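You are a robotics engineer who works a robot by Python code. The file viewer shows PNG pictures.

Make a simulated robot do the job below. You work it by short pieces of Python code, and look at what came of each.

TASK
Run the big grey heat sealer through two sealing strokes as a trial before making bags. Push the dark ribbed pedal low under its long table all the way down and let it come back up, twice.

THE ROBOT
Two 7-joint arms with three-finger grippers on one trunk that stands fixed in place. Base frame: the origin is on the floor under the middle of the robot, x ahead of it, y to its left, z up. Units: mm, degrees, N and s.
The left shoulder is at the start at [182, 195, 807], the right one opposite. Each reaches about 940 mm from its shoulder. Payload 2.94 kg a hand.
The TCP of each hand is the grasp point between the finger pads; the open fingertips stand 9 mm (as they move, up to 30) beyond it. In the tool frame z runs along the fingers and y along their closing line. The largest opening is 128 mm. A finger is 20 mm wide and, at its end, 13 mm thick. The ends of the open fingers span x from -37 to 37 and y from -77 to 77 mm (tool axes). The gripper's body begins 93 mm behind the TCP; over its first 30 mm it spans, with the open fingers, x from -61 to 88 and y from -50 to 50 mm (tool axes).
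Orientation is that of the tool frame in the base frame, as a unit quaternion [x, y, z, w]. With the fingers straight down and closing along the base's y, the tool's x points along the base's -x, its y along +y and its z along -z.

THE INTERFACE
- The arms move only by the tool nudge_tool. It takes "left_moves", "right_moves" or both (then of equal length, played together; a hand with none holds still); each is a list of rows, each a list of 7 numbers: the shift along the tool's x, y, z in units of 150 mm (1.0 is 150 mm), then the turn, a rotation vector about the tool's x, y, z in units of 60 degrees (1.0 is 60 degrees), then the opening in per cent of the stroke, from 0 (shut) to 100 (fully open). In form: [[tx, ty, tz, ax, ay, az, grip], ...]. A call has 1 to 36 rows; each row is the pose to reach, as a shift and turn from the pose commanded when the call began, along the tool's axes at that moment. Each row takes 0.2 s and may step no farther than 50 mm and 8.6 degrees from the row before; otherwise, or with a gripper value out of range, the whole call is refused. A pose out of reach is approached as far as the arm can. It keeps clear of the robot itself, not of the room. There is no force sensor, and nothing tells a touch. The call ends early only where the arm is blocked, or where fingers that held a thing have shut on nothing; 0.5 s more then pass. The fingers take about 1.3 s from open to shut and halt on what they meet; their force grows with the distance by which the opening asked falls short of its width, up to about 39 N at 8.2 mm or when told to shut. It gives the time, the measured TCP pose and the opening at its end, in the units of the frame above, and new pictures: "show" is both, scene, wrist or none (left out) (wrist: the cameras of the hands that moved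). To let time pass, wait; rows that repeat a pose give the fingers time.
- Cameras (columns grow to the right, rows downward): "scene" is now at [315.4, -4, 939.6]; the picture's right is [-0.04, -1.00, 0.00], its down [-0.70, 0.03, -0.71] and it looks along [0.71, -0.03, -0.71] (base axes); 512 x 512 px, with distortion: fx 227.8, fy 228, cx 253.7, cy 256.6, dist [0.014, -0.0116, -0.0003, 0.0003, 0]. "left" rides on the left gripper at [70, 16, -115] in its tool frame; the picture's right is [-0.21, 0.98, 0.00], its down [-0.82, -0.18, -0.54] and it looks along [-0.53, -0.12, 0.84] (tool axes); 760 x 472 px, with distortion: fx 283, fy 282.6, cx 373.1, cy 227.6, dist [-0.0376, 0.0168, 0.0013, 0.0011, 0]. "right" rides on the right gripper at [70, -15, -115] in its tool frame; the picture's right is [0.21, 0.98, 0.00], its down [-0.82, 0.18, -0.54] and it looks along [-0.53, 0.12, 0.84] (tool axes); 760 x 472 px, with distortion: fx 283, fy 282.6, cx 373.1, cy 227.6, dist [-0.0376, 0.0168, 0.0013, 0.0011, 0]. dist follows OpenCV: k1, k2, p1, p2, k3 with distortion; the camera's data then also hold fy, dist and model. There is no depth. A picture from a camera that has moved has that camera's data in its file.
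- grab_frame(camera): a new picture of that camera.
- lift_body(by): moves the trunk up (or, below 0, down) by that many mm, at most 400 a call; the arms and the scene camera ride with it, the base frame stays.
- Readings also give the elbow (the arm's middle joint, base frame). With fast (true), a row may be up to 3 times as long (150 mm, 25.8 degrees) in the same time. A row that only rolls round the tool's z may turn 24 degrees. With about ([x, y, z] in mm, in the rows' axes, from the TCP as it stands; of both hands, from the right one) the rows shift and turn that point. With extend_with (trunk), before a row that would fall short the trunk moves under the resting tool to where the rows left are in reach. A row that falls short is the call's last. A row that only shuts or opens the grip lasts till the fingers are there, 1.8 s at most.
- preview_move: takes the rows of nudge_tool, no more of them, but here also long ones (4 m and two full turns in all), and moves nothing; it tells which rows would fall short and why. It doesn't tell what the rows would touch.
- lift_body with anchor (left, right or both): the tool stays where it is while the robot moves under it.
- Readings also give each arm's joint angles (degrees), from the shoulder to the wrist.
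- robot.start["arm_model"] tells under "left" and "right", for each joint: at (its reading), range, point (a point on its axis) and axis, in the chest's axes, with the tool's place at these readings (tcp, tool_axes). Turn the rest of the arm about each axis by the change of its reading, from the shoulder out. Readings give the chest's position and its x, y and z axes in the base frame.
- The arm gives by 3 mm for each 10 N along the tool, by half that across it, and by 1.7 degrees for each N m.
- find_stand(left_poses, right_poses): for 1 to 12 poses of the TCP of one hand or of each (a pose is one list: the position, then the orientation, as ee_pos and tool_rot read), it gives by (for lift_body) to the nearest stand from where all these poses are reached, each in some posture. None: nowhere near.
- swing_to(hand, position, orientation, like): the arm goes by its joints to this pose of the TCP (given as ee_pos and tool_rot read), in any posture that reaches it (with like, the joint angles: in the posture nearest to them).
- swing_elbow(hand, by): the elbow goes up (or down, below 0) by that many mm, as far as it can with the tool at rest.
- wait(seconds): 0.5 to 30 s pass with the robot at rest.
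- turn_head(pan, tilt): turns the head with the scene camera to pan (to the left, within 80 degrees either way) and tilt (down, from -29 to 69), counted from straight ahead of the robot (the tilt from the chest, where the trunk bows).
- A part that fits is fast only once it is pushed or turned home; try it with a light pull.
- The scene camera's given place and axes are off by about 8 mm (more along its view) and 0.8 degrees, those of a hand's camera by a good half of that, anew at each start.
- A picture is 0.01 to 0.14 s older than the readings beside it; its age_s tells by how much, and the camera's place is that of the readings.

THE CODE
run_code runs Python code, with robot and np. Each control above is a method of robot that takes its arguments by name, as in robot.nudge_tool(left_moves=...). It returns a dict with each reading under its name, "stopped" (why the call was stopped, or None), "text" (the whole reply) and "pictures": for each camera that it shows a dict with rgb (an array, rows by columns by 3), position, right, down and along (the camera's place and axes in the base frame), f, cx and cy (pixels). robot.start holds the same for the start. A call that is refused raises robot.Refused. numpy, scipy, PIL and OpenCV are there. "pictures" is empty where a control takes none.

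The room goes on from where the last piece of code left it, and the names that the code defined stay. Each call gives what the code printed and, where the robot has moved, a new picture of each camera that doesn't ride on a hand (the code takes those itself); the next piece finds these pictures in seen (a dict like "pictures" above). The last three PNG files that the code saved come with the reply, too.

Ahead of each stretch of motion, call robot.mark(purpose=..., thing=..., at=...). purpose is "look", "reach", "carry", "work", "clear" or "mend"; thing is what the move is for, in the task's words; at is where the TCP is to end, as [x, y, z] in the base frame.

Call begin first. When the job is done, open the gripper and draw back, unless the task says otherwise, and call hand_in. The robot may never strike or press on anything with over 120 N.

Request:
begin()

```text
The code runs in /workdir/runs/start0.
time: 0.0
left_ee_pos: [609.6, 325.5, 517.4]
left_tool_rot: [0.0, 1.0, 0.0, -0.001]
left_width: 128.2
left_joint angles: [61.7, 64.7, 1.2, 110.9, 65.5, -113.5, 34.3]
left_elbow: [331.7, 475.3, 635.3]
right_ee_pos: [663.7, -184.5, 478.9]
right_tool_rot: [0.0, 1.0, 0.001, 0.0]
right_width: 128.0
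right_joint angles: [91.6, 67.1, -44.1, 104.0, -107.5, 94.7, -126.5]
right_elbow: [438.1, -436.2, 698.4]
trunk travel left (down, up): [-37.0, 511.0]
chest position: [147.2, -0.2, 828.1]
chest axes: [[0.6756, -0.0001, -0.7373], [0.0002, 1.0, 0.0], [0.7373, -0.0002, 0.6756]]
head pan, tilt: [-2.5, 44.9]
at 0 s; pictures: scene
```

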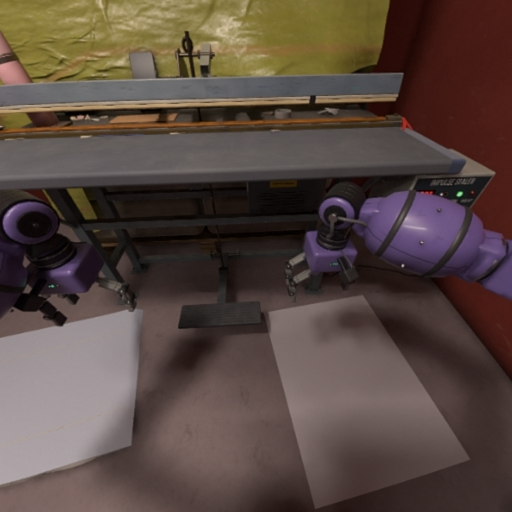

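```python
from PIL import Image
import json
print({k:v for k,v in robot.start.items() if k not in('pictures',)})
P={}
for c in ['scene','left','right']:
    r=robot.grab_frame(camera=c)
    p=r['pictures'][c]; P[c]=p
    print(c,{k:v for k,v in p.items() if k!='rgb'})
    im=Image.fromarray(p['rgb'])
    im=im.resize((im.width*2,im.height*2),Image.LANCZOS); im.save(c+'.png')
```

```text
{'stopped': None, 'text': 'time: 0.0\nleft_ee_pos: [609.6, 325.5, 517.4]\nleft_tool_rot: [0.0, 1.0, 0.0, -0.001]\nleft_width: 128.2\nleft_joint angles: [61.7, 64.7, 1.2, 110.9, 65.5, -113.5, 34.3]\nleft_elbow: [331.7, 475.3, 635.3]\nright_ee_pos: [663.7, -184.5, 478.9]\nright_tool_rot: [0.0, 1.0, 0.001, 0.0]\nright_width: 128.0\nright_joint angles: [91.6, 67.1, -44.1, 104.0, -107.5, 94.7, -126.5]\nright_elbow: [438.1, -436.2, 698.4]\ntrunk travel left (down, up): [-37.0, 511.0]\nchest position: [147.2, -0.2, 828.1]\nchest axes: [[0.6756, -0.0001, -0.7373], [0.0002, 1.0, 0.0], [0.7373, -0.0002, 0.6756]]\nhead pan, tilt: [-2.5, 44.9]', 'time': 0.0, 'left_ee_pos': [609.6, 325.5, 517.4], 'left_tool_rot': [0.0, 1.0, 0.0, -0.001], 'left_width': 128.2, 'left_joint angles': [61.7, 64.7, 1.2, 110.9, 65.5, -113.5, 34.3], 'left_elbow': [331.7, 475.3, 635.3], 'right_ee_pos': [663.7, -184.5, 478.9], 'right_tool_rot': [0.0, 1.0, 0.001, 0.0], 'right_width': 128.0, 'right_joint angles': [91.6, 67.1, -44.1, 104.0, -107.5, 94.7, -126.5], 'right_elbow': [438.1, -436.2, 698.4], 'trunk travel left (down, up)': [-37.0, 511.0], 'chest position': [147.2, -0.2, 828.1], 'chest axes': [[0.6756, -0.0001, -0.7373], [0.0002, 1.0, 0.0], [0.7373, -0.0002, 0.6756]], 'head pan, tilt': [-2.5, 44.9], 'arm_model': {'left': {'at': [61.68, 64.72, 1.22, 110.85, 65.47, -113.46, 34.29], 'range': [[-66.0, 170.0], [-23.0, 147.0],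 [-147.0, 147.0], [2.0, 144.0], [-164.0, 164.0], [-115.0, 115.0], [-172.0, 172.0]], 'point': [[20.0, 125.6, 0.0], [39.0, 195.2, 10.8], [103.9, 282.5, 1.2], [269.7, 478.4, 5.4], [315.7, 443.5, 101.4], [365.7, 325.4, 290.5], [406.2, 325.4, 253.3]], 'axis': [[0.0, -0.9553, -0.2955], [0.4744, -0.2602, 0.841], [-0.5943, -0.7994, 0.088], [0.6593, -0.547, -0.5158], [-0.2187, 0.5169, -0.8277], [-0.3807, -0.8262, -0.4153], [-0.7372, 0.0, 0.6757]], 'slides': [False, False, False, False, False, False, False], 'tcp': [541.1, 325.4, 129.6], 'tool_axes': [[-0.6757, 0.0, -0.7372], [0.0, 1.0, 0.0], [0.7372, 0.0, -0.6757]]}, 'right': {'at': [91.6, 67.05, -44.06, 103.95, -107.52, 94.67, -126.54], 'range': [[-66.0, 170.0], [-23.0, 147.0], [-147.0, 147.0], [2.0, 144.0], [-164.0, 164.0], [-115.0, 115.0], [-172.0, 172.0]], 'point': [[20.0, -125.6, 0.0], [41.5, -192.0, 21.2], [111.9, -271.2, 47.7], [292.1, -435.8, 127.4], [352.2, -366.8, 192.0], [430.0, -183.9, 304.6], [470.6, -183.9, 267.4]], 'axis': [[0.0, -0.9553, 0.2955], [0.0279, -0.2954, -0.955], [0.6444, -0.725, 0.2431], [-0.5686, -0.2417, 0.7863], [0.3409, 0.8007, 0.4926], [-0.5428, 0.5955, -0.5923], [0.7373, 0.0, -0.6756]], 'slides': [False, False, False, False, False, False, False], 'tcp': [605.5, -183.9, 143.8], 'tool_axes': [[-0.6756, 0.0001, -0.7373], [0.0001, 1.0, 0.0001], [0.7373, 0.0, -0.6756]]}}}
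scene {'position': array([315.4,  -4. , 939.6]), 'right': array([-0.0439, -0.999 ,  0.    ]), 'down': array([-0.705 ,  0.031 , -0.7085]), 'along': array([ 0.7079, -0.0311, -0.7057]), 'f': 227.8, 'cx': 253.7, 'cy': 256.6, 'fy': 228.0, 'dist': array([ 0.014 , -0.0116, -0.0003,  0.0003,  0.    ]), 'model': 'radial', 'age_s': 0.034}
left {'position': array([537. , 342. , 633.1]), 'right': array([ 0.2151,  0.9766, -0.0011]), 'down': array([ 0.8209, -0.1802,  0.5418]), 'along': array([ 0.5289, -0.1174, -0.8406]), 'f': 283.0, 'cx': 373.1, 'cy': 227.6, 'fy': 282.6, 'dist': array([-0.0376,  0.0168,  0.0013,  0.0011,  0.    ]), 'model': 'radial', 'age_s': 0.017}
right {'position': array([ 591.5, -201.2,  593.9]), 'right': array([-2.128e-01,  9.771e-01, -2.000e-04]), 'down': array([0.8221, 0.1791, 0.5404]), 'along': array([ 0.528 ,  0.1148, -0.8414]), 'f': 283.0, 'cx': 373.1, 'cy': 227.6, 'fy': 282.6, 'dist': array([-0.0376,  0.0168,  0.0013,  0.0011,  0.    ]), 'model': 'radial', 'age_s': 0.046}
at 0 s; pictures: scene.png, left.png, right.png
```

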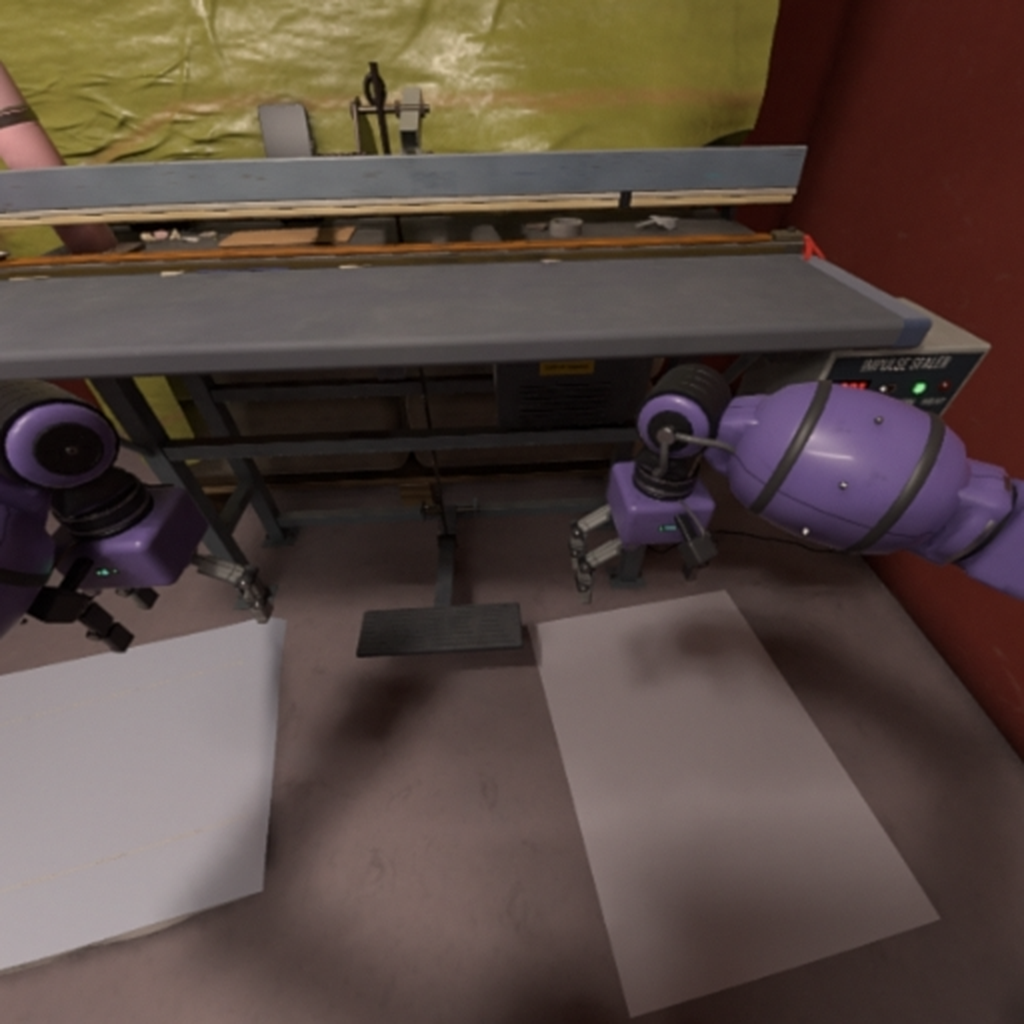

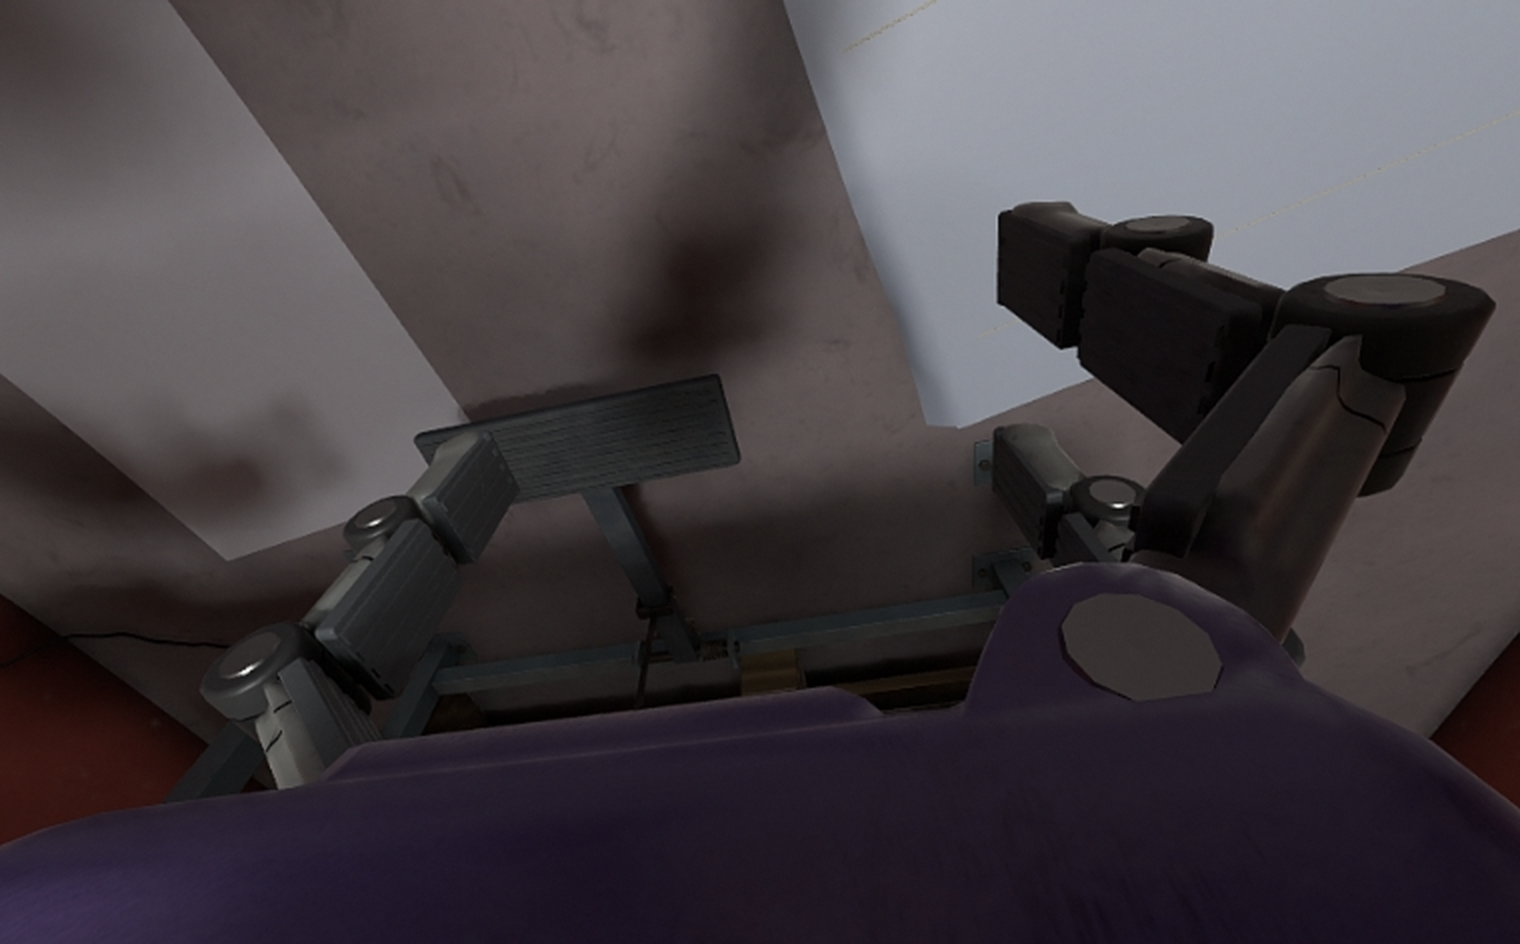

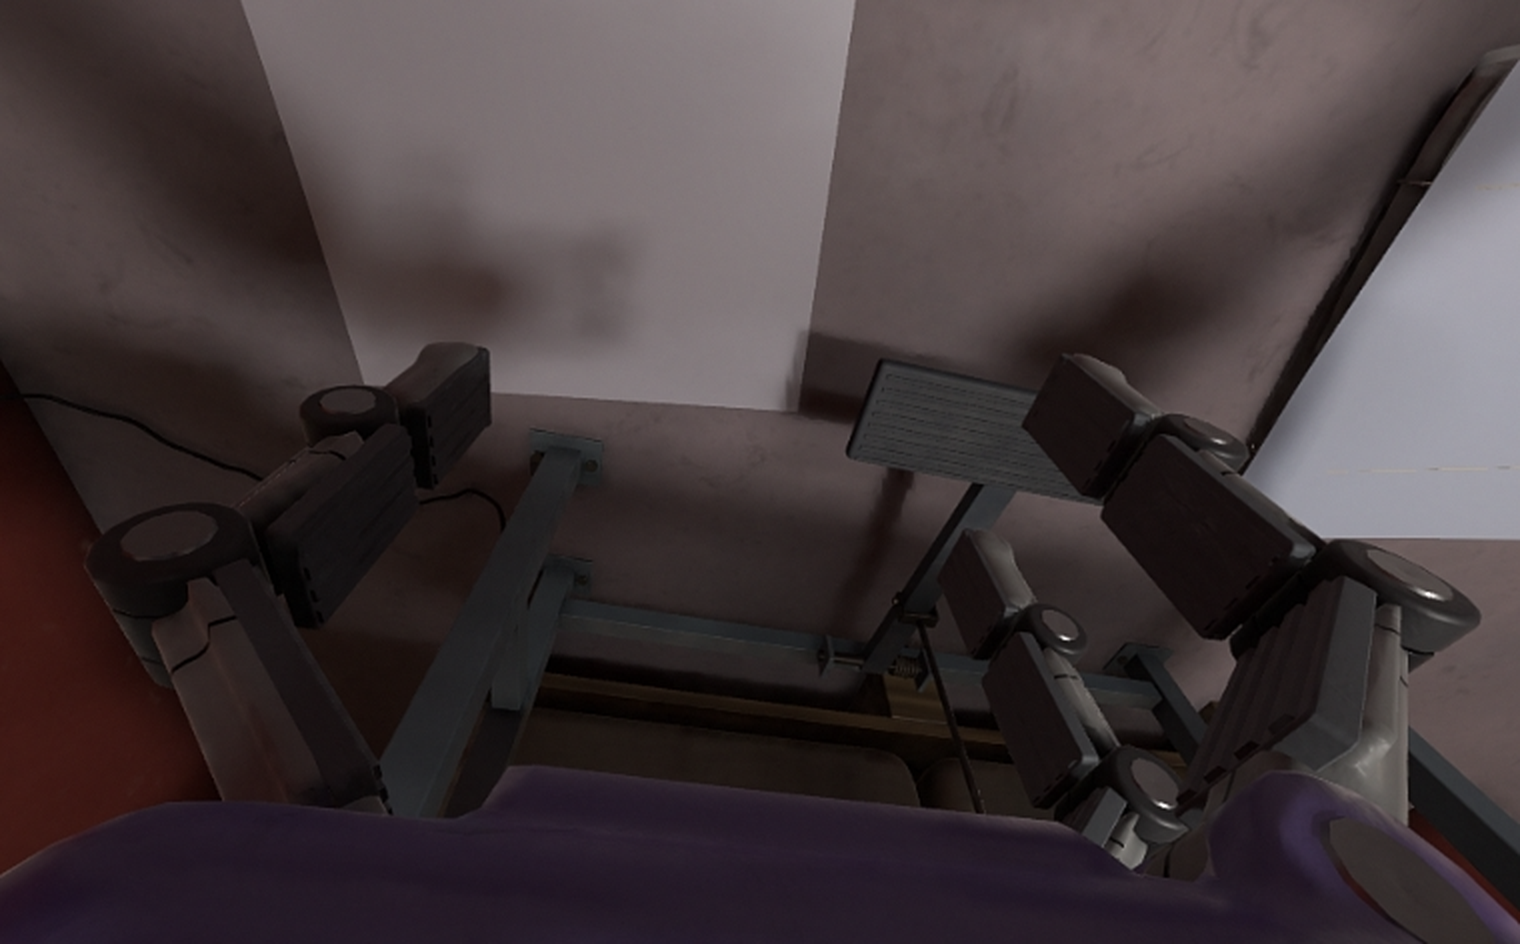

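```python
import cv2
def crop(p,box,s,name,g=0.6):
    im=(255*(p['rgb']/255.)**g).astype(np.uint8)
    x0,y0,x1,y1=box
    im=cv2.resize(im[y0:y1,x0:x1],None,fx=s,fy=s,interpolation=cv2.INTER_CUBIC)
    for x in range((x0//20+1)*20,x1,20):
        X=int((x-x0+.5)*s); cv2.line(im,(X,0),(X,8),(255,255,0),1); cv2.putText(im,str(x),(X-12,20),0,0.4,(255,255,0),1)
    for y in range((y0//20+1)*20,y1,20):
        Y=int((y-y0+.5)*s); cv2.line(im,(0,Y),(8,Y),(255,255,0),1); cv2.putText(im,str(y),(10,Y+4),0,0.4,(255,255,0),1)
    Image.fromarray(im).save(name)
crop(P['scene'],(160,220,290,350),8,'a.png')
crop(P['left'],(190,170,400,360),5,'b.png')
crop(P['right'],(390,160,580,360),5,'c.png')
```

```text
at 0 s; pictures: a.png, b.png, c.png
```

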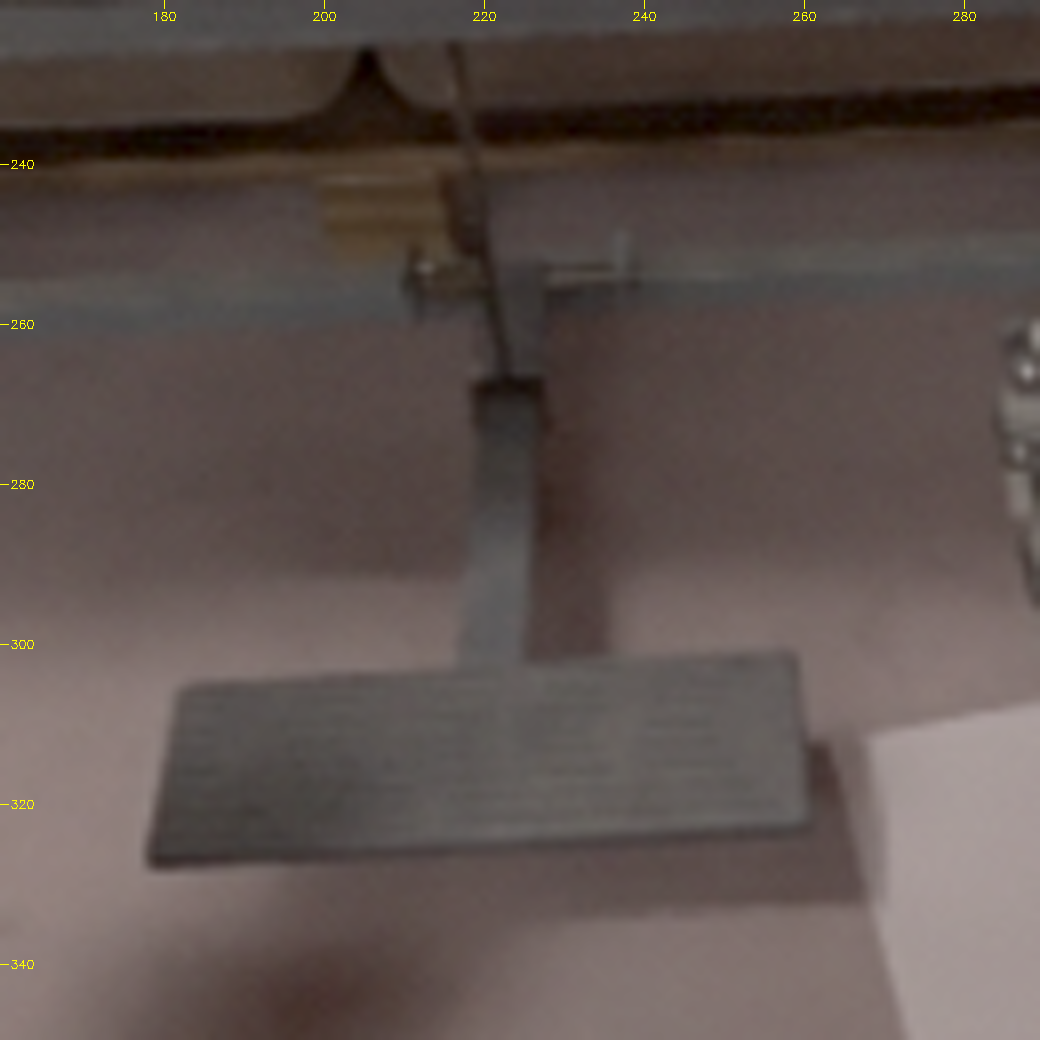

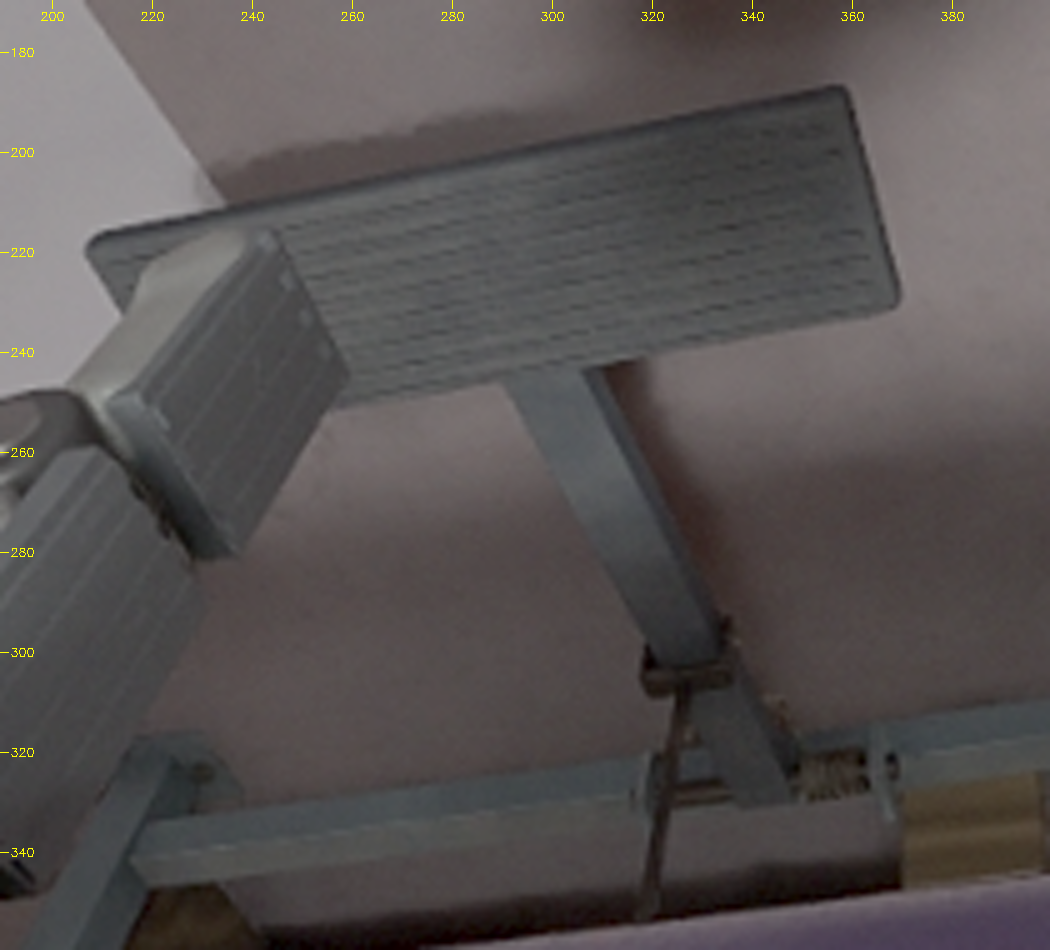

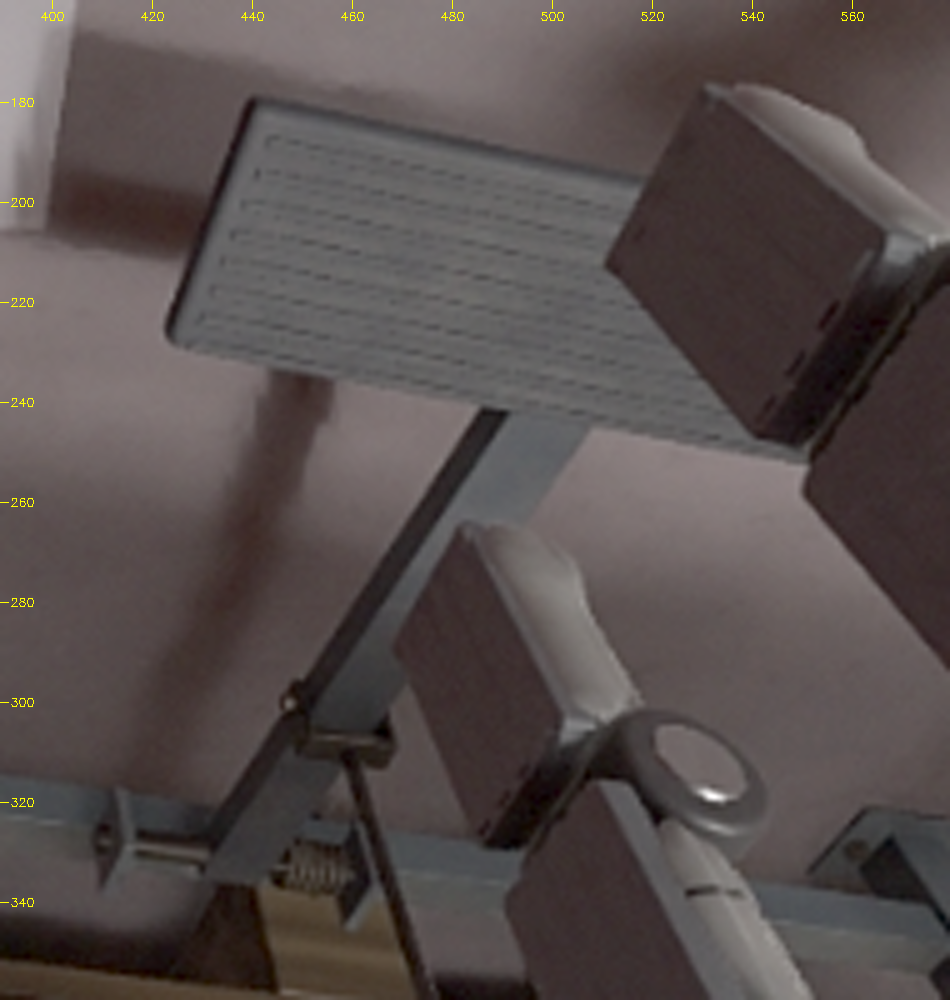

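```python
def ray(p,uv):
    K=np.array([[p['f'],0,p['cx']],[0,p['fy'],p['cy']],[0,0,1]])
    n=cv2.undistortPoints(np.array([[uv]],float),K,np.array(p['dist']))[0,0]
    d=p['right']*n[0]+p['down']*n[1]+p['along']
    return np.array(p['position'],float),d/np.linalg.norm(d)
def proj(p,X):
    X=np.atleast_2d(X)-p['position']
    Xc=np.c_[X@p['right'],X@p['down'],X@p['along']]
    K=np.array([[p['f'],0,p['cx']],[0,p['fy'],p['cy']],[0,0,1]])
    return cv2.projectPoints(Xc,np.zeros(3),np.zeros(3),K,np.array(p['dist']))[0][:,0]
def tri(obs):
    A=np.zeros((3,3));b=np.zeros(3);R=[]
    for p,uv in obs:
        o,d=ray(p,uv);M=np.eye(3)-np.outer(d,d);A+=M;b+=M@o;R.append((o,M))
    X=np.linalg.solve(A,b)
    return X.round(1),[round(float(np.linalg.norm(M@(X-o))),1) for o,M in R]
def onz(p,uv,z):
    o,d=ray(p,uv);return (o+d*(z-o[2])/d[2]).round(1)
def S(x,y):return (P['scene'],(160+x/8-.5,220+y/8-.5))
def L(x,y):return (P['left'],(190+x/5-.5,170+y/5-.5))
def Rr(x,y):return (P['right'],(390+x/5-.5,160+y/5-.5))
print('near left',tri([S(147,860),L(846,90)]))
print('far left',tri([S(178,686),L(900,306)]))
print('near right',tri([S(811,822),L(84,246),Rr(256,101)]))
print('far right',tri([S(797,651),Rr(172,344)]))
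print('lever-plate',tri([S(492,667),L(541,374),Rr(550,421)]))
print('clevis',tri([S(508,384),L(686,682),Rr(348,748)]))
print('spring',tri([S(455,277),L(832,775),Rr(315,867)]))
print('bracket R',tri([S(625,265),L(655,790),Rr(118,840)]))
print('paper corner',tri([S(868,738),Rr(42,232)]))
print('sheet corner',tri([(P['scene'],(724/2,590/2)),(P['left'],(228/2,560/2))]))
for z in [650,700,750,800]:
    print(z,[onz(P['scene'],uv,z) for uv in [(0,181),(230,171),(464,160)]],[onz(P['scene'],uv,z) for uv in [(0,189),(230,181),(459,172)]])
crop(P['scene'],(256,60,512,320),4,'a.png',0.8)
crop(P['scene'],(0,20,256,280),4,'b.png',0.8)
```

```text
near left (array([753.9, 265.5, 137.3]), [0.1, 0.1])
far left (array([846.9, 265.4, 146.3]), [1.9, 1.9])
near right (array([750.4, -50.2, 150.6]), [1.7, 2.8, 1.1])
far right (array([847.8, -49.3, 153.9]), [1.1, 1.1])
lever-plate (array([851.3, 107.5, 147.1]), [2.6, 1.4, 3.9])
clevis (array([1054. ,  107.8,  139.2]), [2.7, 0.9, 2.4])
spring (array([1182.3,  150.5,  104.7]), [4.2, 1.7, 3.2])
bracket R (array([1189.2,   40.7,   98.3]), [3.5, 5.5, 3.0])
paper corner (array([857.4, -89.7,  58.6]), [4.3, 4.3])
sheet corner (array([ 951.3, -565.9,    8.4]), [5.1, 5.1])
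650 [array([925.6, 657.7, 650. ]), array([957.8,  36.2, 650. ]), array([1002.7, -690.1,  650. ])] [array([880.2, 624.7, 650. ]), array([896.7,  34.4, 650. ]), array([ 921.3, -616.7,  650. ])]
700 [array([820.2, 543.5, 700. ]), array([846.9,  29.2, 700. ]), array([ 884.1, -571.7,  700. ])] [array([782.7, 516.1, 700. ]), array([796.3,  27.7, 700. ]), array([ 816.7, -510.9,  700. ])]
750 [array([714.9, 429.2, 750. ]), array([736. ,  22.3, 750. ]), array([ 765.4, -453.2,  750. ])] [array([685.2, 407.6, 750. ]), array([696. ,  21.1, 750. ]), array([ 712.1, -405.1,  750. ])]
800 [array([609.5, 315. , 800. ]), array([625.1,  15.4, 800. ]), array([ 646.7, -334.7,  800. ])] [array([587.7, 299.1, 800. ]), array([595.6,  14.5, 800. ]), array([ 607.5, -299.4,  800. ])]
at 0 s; pictures: a.png, b.png
```

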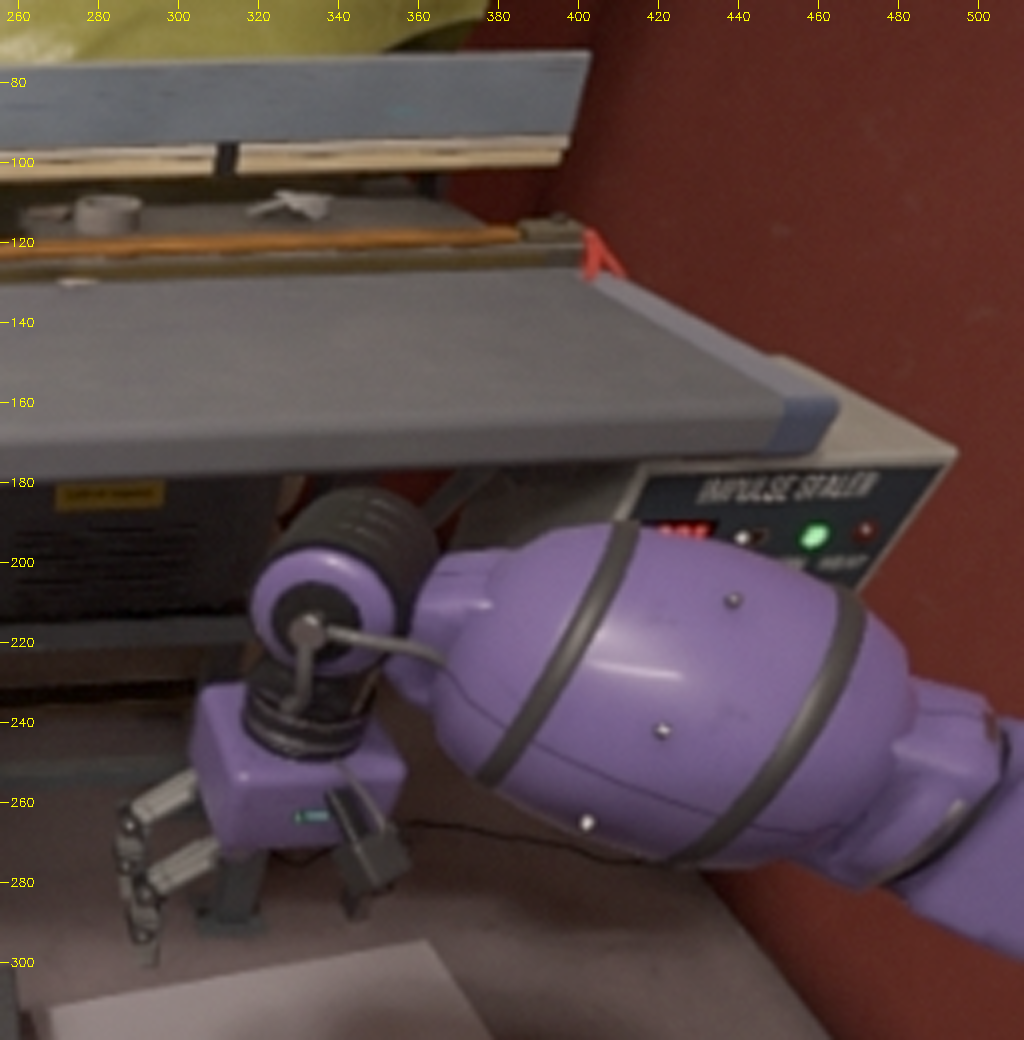

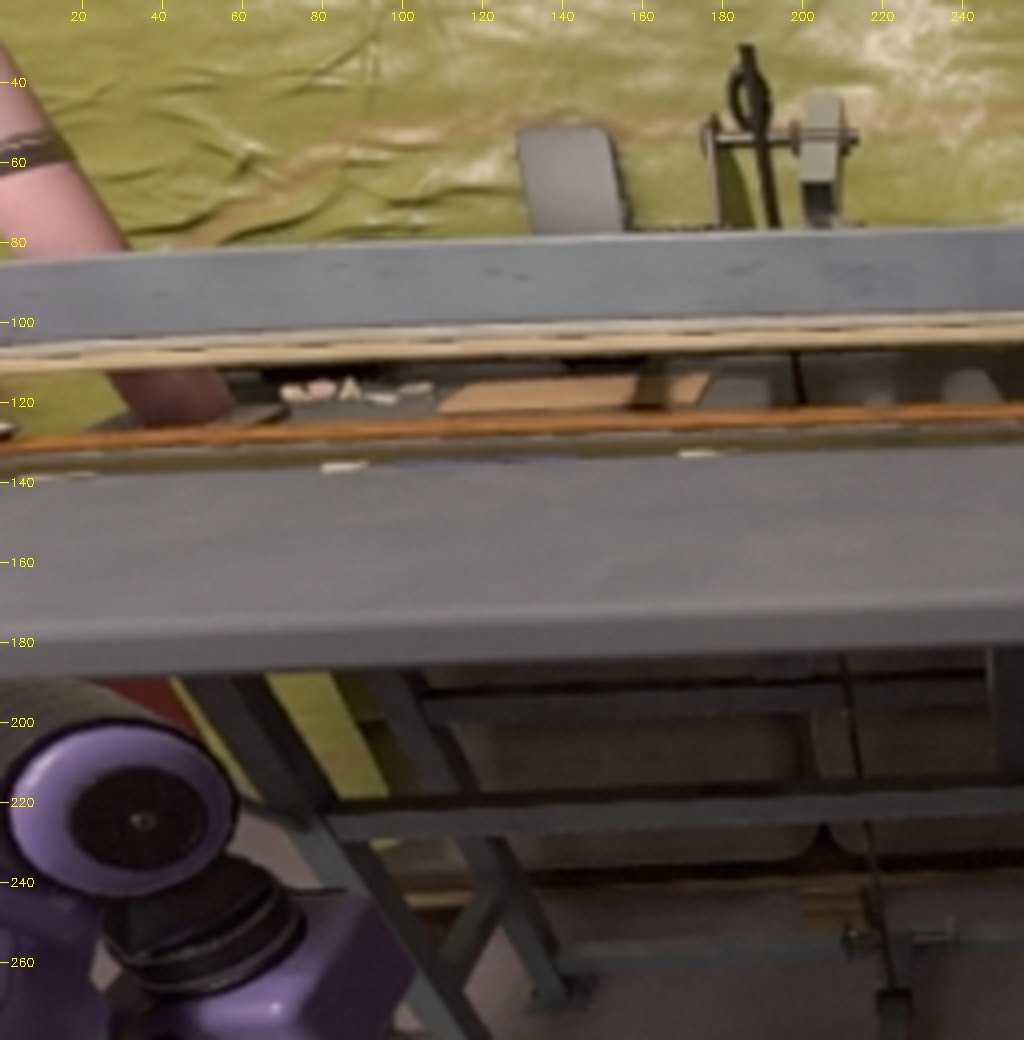

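```python
from scipy.spatial.transform import Rotation as Rot, Slerp
R0=Rot.from_quat([0,1,0,0])
def ori(pitch,yaw=0): return Rot.from_euler('z',yaw,degrees=True)*Rot.from_euler('y',-pitch,degrees=True)*R0
print(ori(40).as_matrix().round(2))
for pitch in [0,10,20,30,40,50]:
  for zl in [100,70,40]:
    q=list(ori(pitch).as_quat())
    r=robot.find_stand(left_poses=[[790,125,220]+q,[790,125,zl]+q])
    print(pitch,zl,r['text'][:200].replace('\n',' | '))
print('leg foot R',tri([(P['scene'],(313,290)),(P['right'],(566/2,452/2))]))
print(onz(P['scene'],(313,290),0),onz(P['right'],(566/2,452/2),0))
for z in (400,450,500):print(onz(P['scene'],(230,218),z))
```

```text
[[-0.77  0.    0.64]
 [ 0.    1.    0.  ]
 [-0.64  0.   -0.77]]
0 100 by: None
0 70 by: None
0 40 by: None
10 100 by: None
10 70 by: None
10 40 by: None
20 100 by: None
20 70 by: None
20 40 by: None
30 100 by: None
30 70 by: None
30 40 by: None
40 100 by: None
40 70 by: None
40 40 by: None
50 100 by: None
50 70 by: None
50 40 by: None
leg foot R (array([1034.8, -350.6,  -40.6]), [0.8, 0.8])
[1004.2 -336.3    0. ] [1007.3 -341.     0. ]
[1081.5   58.2  400. ]
[1010.5   52.4  450. ]
[939.5  46.7 500. ]
at 0 s; pictures: scene
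```

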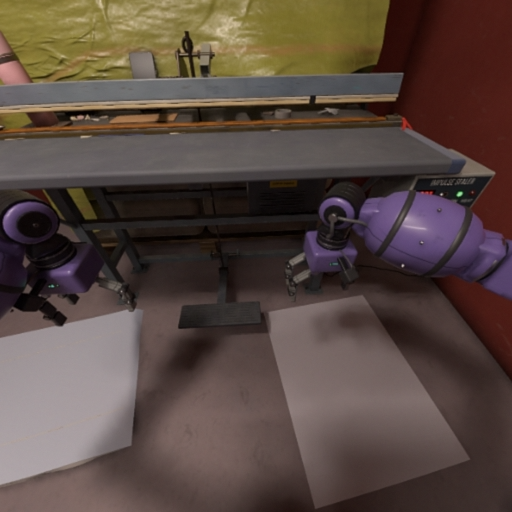

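```python
AM=robot.start['arm_model']
def fk(side,q,cp,ca):
    m=AM[side];Rm=np.eye(3);t=np.zeros(3);pts=[]
    for i in range(7):
        a=np.array(m['axis'][i]);a/=np.linalg.norm(a);p=np.array(m['point'][i])
        pts.append(Rm@p+t)
        Ri=Rot.from_rotvec(a*np.radians(q[i]-m['at'][i])).as_matrix()
        t=Rm@(p-Ri@p)+t;Rm=Rm@Ri
    C=np.array(ca).T
    return C@(Rm@np.array(m['tcp'])+t)+cp, C@Rm@np.array(m['tool_axes']).T,[C@p+cp for p in pts]
st=robot.start
cp=np.array(st['chest position']);ca=st['chest axes']
for s in ['left','right']:
    a,b,c=fk(s,st[s+'_joint angles'],cp,ca);print(a.round(1),b.round(2),np.round(c))
for pitch in [30,40,50]:
  for x,y,z in [(790,125,220),(790,125,170),(760,160,160),(760,160,130),(760,160,100),(750,160,80),(750,190,60)]:
    q=list(ori(pitch).as_quat())
    r=robot.find_stand(left_poses=[[x,y,z]+q])
    print(pitch,(x,y,z),r['text'][:200].replace('\n',' | '))
```

```text
[608.2 324.7 516.8] [[-1.  0. -0.]
 [ 0.  1. -0.]
 [ 0. -0. -1.]] [[161. 125. 813.]
 [182. 195. 807.]
 [218. 282. 752.]
 [334. 478. 633.]
 [435. 443. 664.]
 [608. 325. 755.]
 [608. 325. 700.]]
[ 661.9 -184.5  478.8] [[-1.  0. -0.]
 [ 0.  1. -0.]
 [ 0. -0. -1.]] [[ 161. -126.  813.]
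 [ 191. -192.  812.]
 [ 258. -271.  778.]
 [ 438. -436.  699.]
 [ 526. -367.  698.]
 [ 662. -184.  717.]
 [ 662. -184.  662.]]
30 (790, 125, 220) by: 0.0
30 (790, 125, 170) by: 0.0
30 (760, 160, 160) by: 0.0
30 (760, 160, 130) by: 0.0
30 (760, 160, 100) by: None
30 (750, 160, 80) by: None
30 (750, 190, 60) by: None
40 (790, 125, 220) by: 0.0
40 (790, 125, 170) by: 0.0
40 (760, 160, 160) by: 0.0
40 (760, 160, 130) by: 0.0
40 (760, 160, 100) by: None
40 (750, 160, 80) by: None
40 (750, 190, 60) by: None
50 (790, 125, 220) by: 0.0
50 (790, 125, 170) by: 0.0
50 (760, 160, 160) by: 0.0
50 (760, 160, 130) by: 0.0
50 (760, 160, 100) by: None
50 (750, 160, 80) by: None
50 (750, 190, 60) by: None
at 0 s; pictures: scene
```

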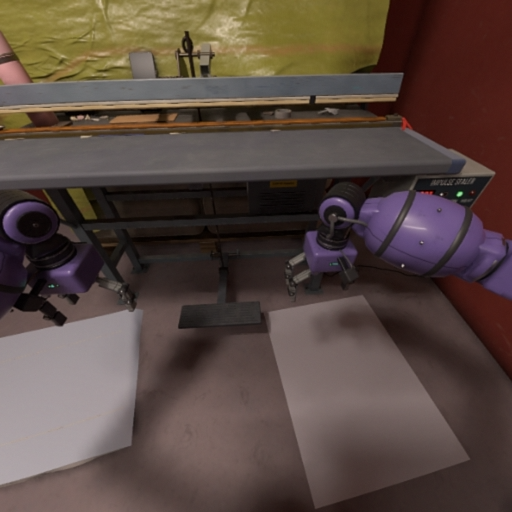

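```python
def rows_from(p0,r0,poses,grips):
    out=[]
    for (p,r),g in zip(poses,grips):
        t=r0.inv().apply(np.array(p,float)-p0)/150
        a=np.degrees((r0.inv()*r).as_rotvec())/60
        out.append([float(v) for v in (*t,*a,g)])
    return out
p0=np.array(st['left_ee_pos']);r0=Rot.from_quat(st['left_tool_rot'])
for pitch in [30,40]:
    poses=[([765,140,z],ori(pitch)) for z in (220,170,150,130,120,110,100,90,80,70,60,50)]
    r=robot.preview_move(left_moves=rows_from(p0,r0,poses,[0]*len(poses)))
    print(pitch,r['text'])
for x,y,z in [(600,160,100),(600,160,60),(700,160,100),(700,160,60),(760,160,120),(760,160,110)]:
    print((x,y,z),robot.find_stand(left_poses=[[x,y,z]+list(ori(38).as_quat())])['text'])
```

```text
30 left hand would fall short: row 11, 12 (row 11: the arm is stretched; short by 12.0 mm and 0.0 degrees; no clear posture reaches the last pose from here; with extend_with the robot looks for a place from which the rows are in reach)
40 left hand would fall short: row 11, 12 (row 11: the arm is stretched; short by 9.0 mm and 0.0 degrees; no clear posture reaches the last pose from here; with extend_with the robot looks for a place from which the rows are in reach)
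(600, 160, 100) by: 0.0
(600, 160, 60) by: 0.0
(700, 160, 100) by: 0.0
(700, 160, 60) by: None
(760, 160, 120) by: 0.0
(760, 160, 110) by: None
at 0 s; pictures: scene
```

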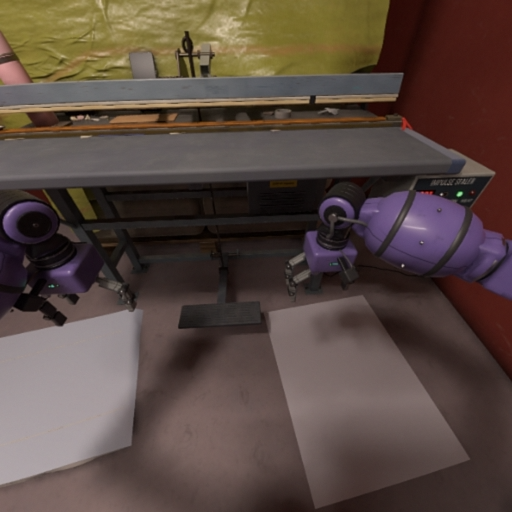

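```python
robot.mark(purpose='reach',thing='dark ribbed pedal',at=[795,112,228])
r=robot.lift_body(by=-37)
print(r['text']);last=r
```

```text
time: 1.1
left_ee_pos: [607.2, 325.2, 481.8]
left_tool_rot: [0.0, 1.0, 0.0, -0.001]
left_width: 128.2
left_joint angles: [60.1, 70.0, -3.1, 111.4, 69.1, -106.7, 36.6]
left_elbow: [328.5, 498.3, 631.5]
right_ee_pos: [663.7, -183.8, 442.3]
right_tool_rot: [0.0, 1.0, 0.001, 0.0]
right_width: 128.0
right_joint angles: [92.1, 68.2, -47.1, 104.5, -107.2, 91.9, -125.7]
right_elbow: [441.3, -439.1, 680.9]
trunk travel left (down, up): [0.0, 547.0]
chest position: [152.1, 0.2, 803.9]
chest axes: [[0.6749, 0.0, -0.7379], [0.0, 1.0, 0.0], [0.7379, 0.0, 0.6749]]
head pan, tilt: [-2.5, 44.9]
at 1 s; pictures: scene
```

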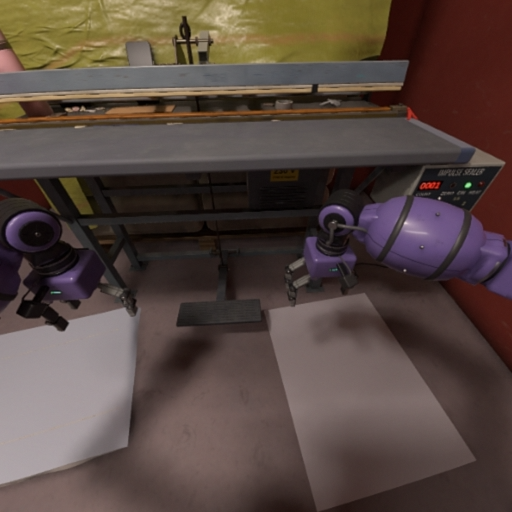

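```python
def avg(cam,n=4):
    ps=[robot.grab_frame(camera=cam)['pictures'][cam] for _ in range(n)]
    p=dict(ps[-1]);p['rgb']=np.mean([q['rgb'] for q in ps],0).round().astype(np.uint8);return p
S1=avg('scene');print({k:v for k,v in S1.items() if k!='rgb'})
R1=avg('right',2)
crop(S1,(400,150,512,220),9,'a.png',0.9)
crop(S1,(0,0,512,512),2,'b.png',0.8)
print('table corner',tri([(P['scene'],(464.5,159)),(S1,(473.5,148.5))]))
print('stack corner',tri([(P['scene'],(142.5,310)),(P['left'],(925/2,424/2))]))
p0=np.array(last['left_ee_pos']);r0=Rot.from_quat(last['left_tool_rot'])
for pitch,yaw in [(35,0),(40,0)]:
    poses=[([795,112,z],ori(pitch,yaw)) for z in (228,170,150,130,120,110,100,90,80,70,60,50)]
    r=robot.preview_move(left_moves=rows_from(p0,r0,poses,[0]*len(poses)))
    print(pitch,r['text'])
```

```text
{'position': array([320.3,  -3.9, 915.4]), 'right': array([-0.0437, -0.999 ,  0.    ]), 'down': array([-0.705 ,  0.0308, -0.7085]), 'along': array([ 0.7078, -0.031 , -0.7057]), 'f': 227.8, 'cx': 253.7, 'cy': 256.6, 'fy': 228.0, 'dist': array([ 0.014 , -0.0116, -0.0003,  0.0003,  0.    ]), 'model': 'radial', 'age_s': 0.032}
table corner (array([ 801.3, -488.8,  737.1]), [0.1, 0.1])
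stack corner (array([914. , 482.2,  26.6]), [5.9, 5.9])
35 left hand would fall short: row 11, 12 (row 11: the arm is stretched; short by 11.0 mm and 0.0 degrees; no clear posture reaches the last pose from here; with extend_with the robot looks for a place from which the rows are in reach)
40 left hand would fall short: row 11, 12 (row 11: the arm is stretched; short by 11.0 mm and 0.0 degrees; no clear posture reaches the last pose from here; with extend_with the robot looks for a place from which the rows are in reach)
at 1 s; pictures: scene, a.png, b.png
```

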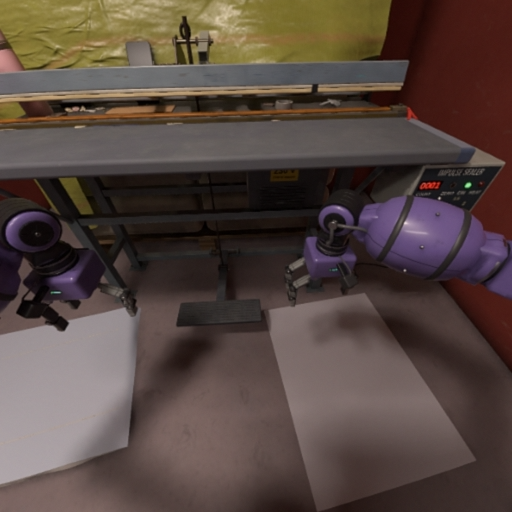

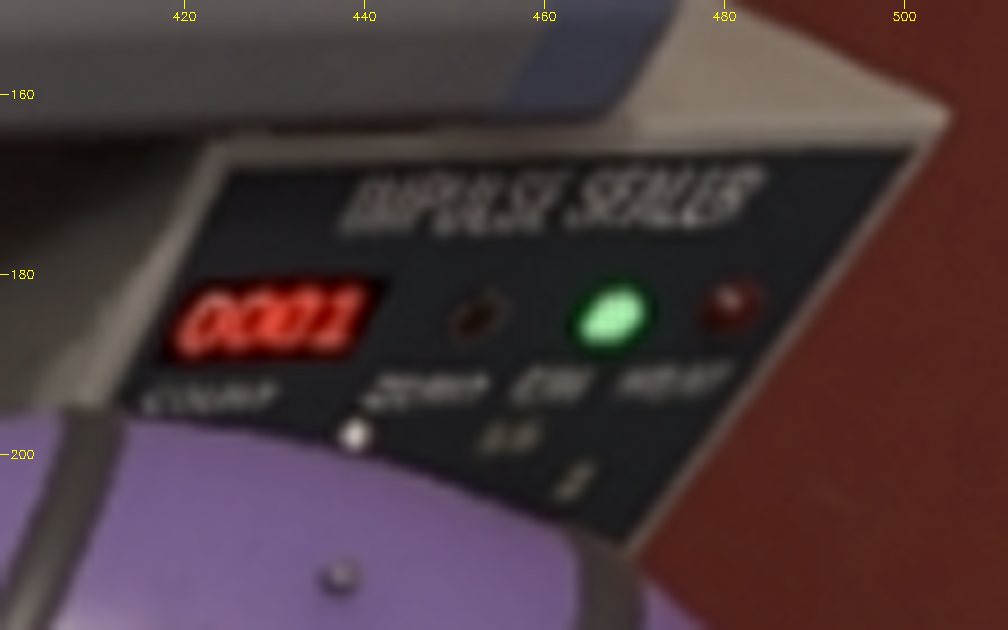

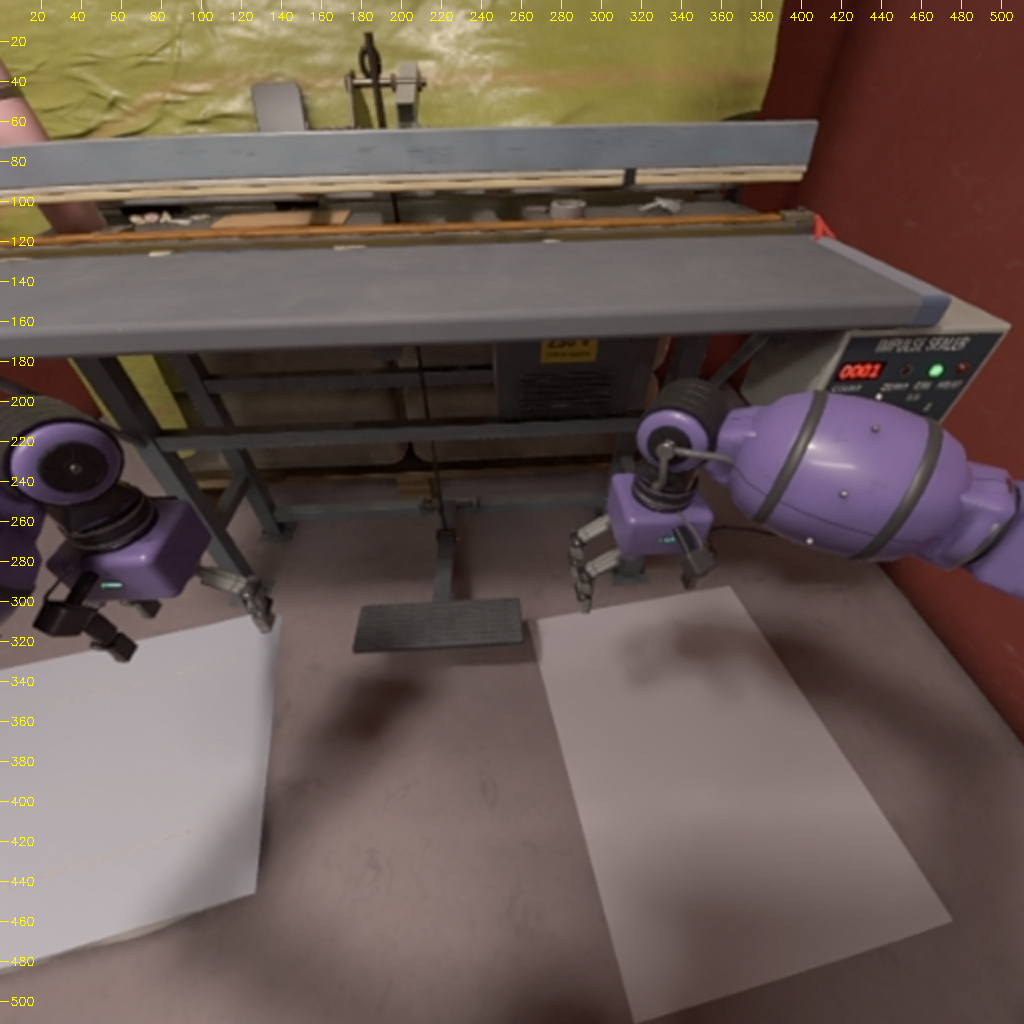

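```python
cmd_p=np.array(last['left_ee_pos'],float);cmd_r=Rot.from_quat(last['left_tool_rot'])
def ease(n): return 0.5-0.5*np.cos(np.pi*np.arange(1,n+1)/n)
def line(pa,ra,pb,rb,n):
    sl=Slerp([0,1],Rot.concatenate([ra,rb]));pa=np.array(pa,float);pb=np.array(pb,float)
    return [(pa+(pb-pa)*s,sl(min(1,s))) for s in ease(n)]
def play(poses,grips,show=None):
    global cmd_p,cmd_r,last
    kw={'show':show} if show else {}
    r=robot.nudge_tool(left_moves=rows_from(cmd_p,cmd_r,poses,grips),**kw)
    cmd_p,cmd_r=np.array(poses[-1][0],float),poses[-1][1];last=r
    print('cmd',cmd_p.round(1),'err',(np.array(r['left_ee_pos'])-cmd_p).round(1),'rot err',np.degrees((Rot.from_quat(r['left_tool_rot'])*cmd_r.inv()).as_rotvec()).round(2),'stopped',r['stopped'])
    return r
RP=ori(36)
poses=line(cmd_p,cmd_r,[795,112,228],RP,14)
grips=[max(0,100-12.5*(i+1)) for i in range(14)]
pv=robot.preview_move(left_moves=rows_from(cmd_p,cmd_r,poses,grips));print(pv['text'])
if 'fall short:' not in pv['text']:
    r=play(poses,grips,'both');print(r['text'])
    L2=r['pictures']['left'];S2=avg('scene');R2=avg('right',2)
    crop(L2,(0,0,760,472),2,'a.png',0.7)
    crop(R2,(380,100,680,380),4,'b.png',0.6)
    crop(S2,(130,220,300,360),6,'c.png',0.6)
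```

```text
every row is in reach
cmd [795. 112. 228.] err [ 3.2  1.6 -0.7] rot err [ 0.07  0.11 -0.22] stopped None
time: 4.3
left_ee_pos: [798.2, 113.6, 227.3]
left_tool_rot: [0.002, 0.951, 0.0, 0.308]
left_width: 0.0
left_joint angles: [73.1, 33.8, -34.6, 73.5, 10.9, -54.5, 48.0]
left_elbow: [388.6, 301.1, 495.7]
right_ee_pos: [663.2, -184.5, 442.0]
right_tool_rot: [0.0, 1.0, 0.001, 0.0]
right_width: 128.0
right_joint angles: [92.0, 68.1, -47.2, 104.5, -107.3, 91.8, -125.7]
right_elbow: [441.3, -439.1, 680.9]
left joints allow a turn about the tool's z of: [100.0, -200.0]
trunk travel left (down, up): [0.0, 547.0]
chest position: [152.1, 0.2, 804.1]
chest axes: [[0.6748, 0.0, -0.738], [0.0, 1.0, 0.0], [0.738, 0.0, 0.6748]]
head pan, tilt: [-2.5, 44.9]
at 7 s; pictures: scene, a.png, b.png, c.png
```

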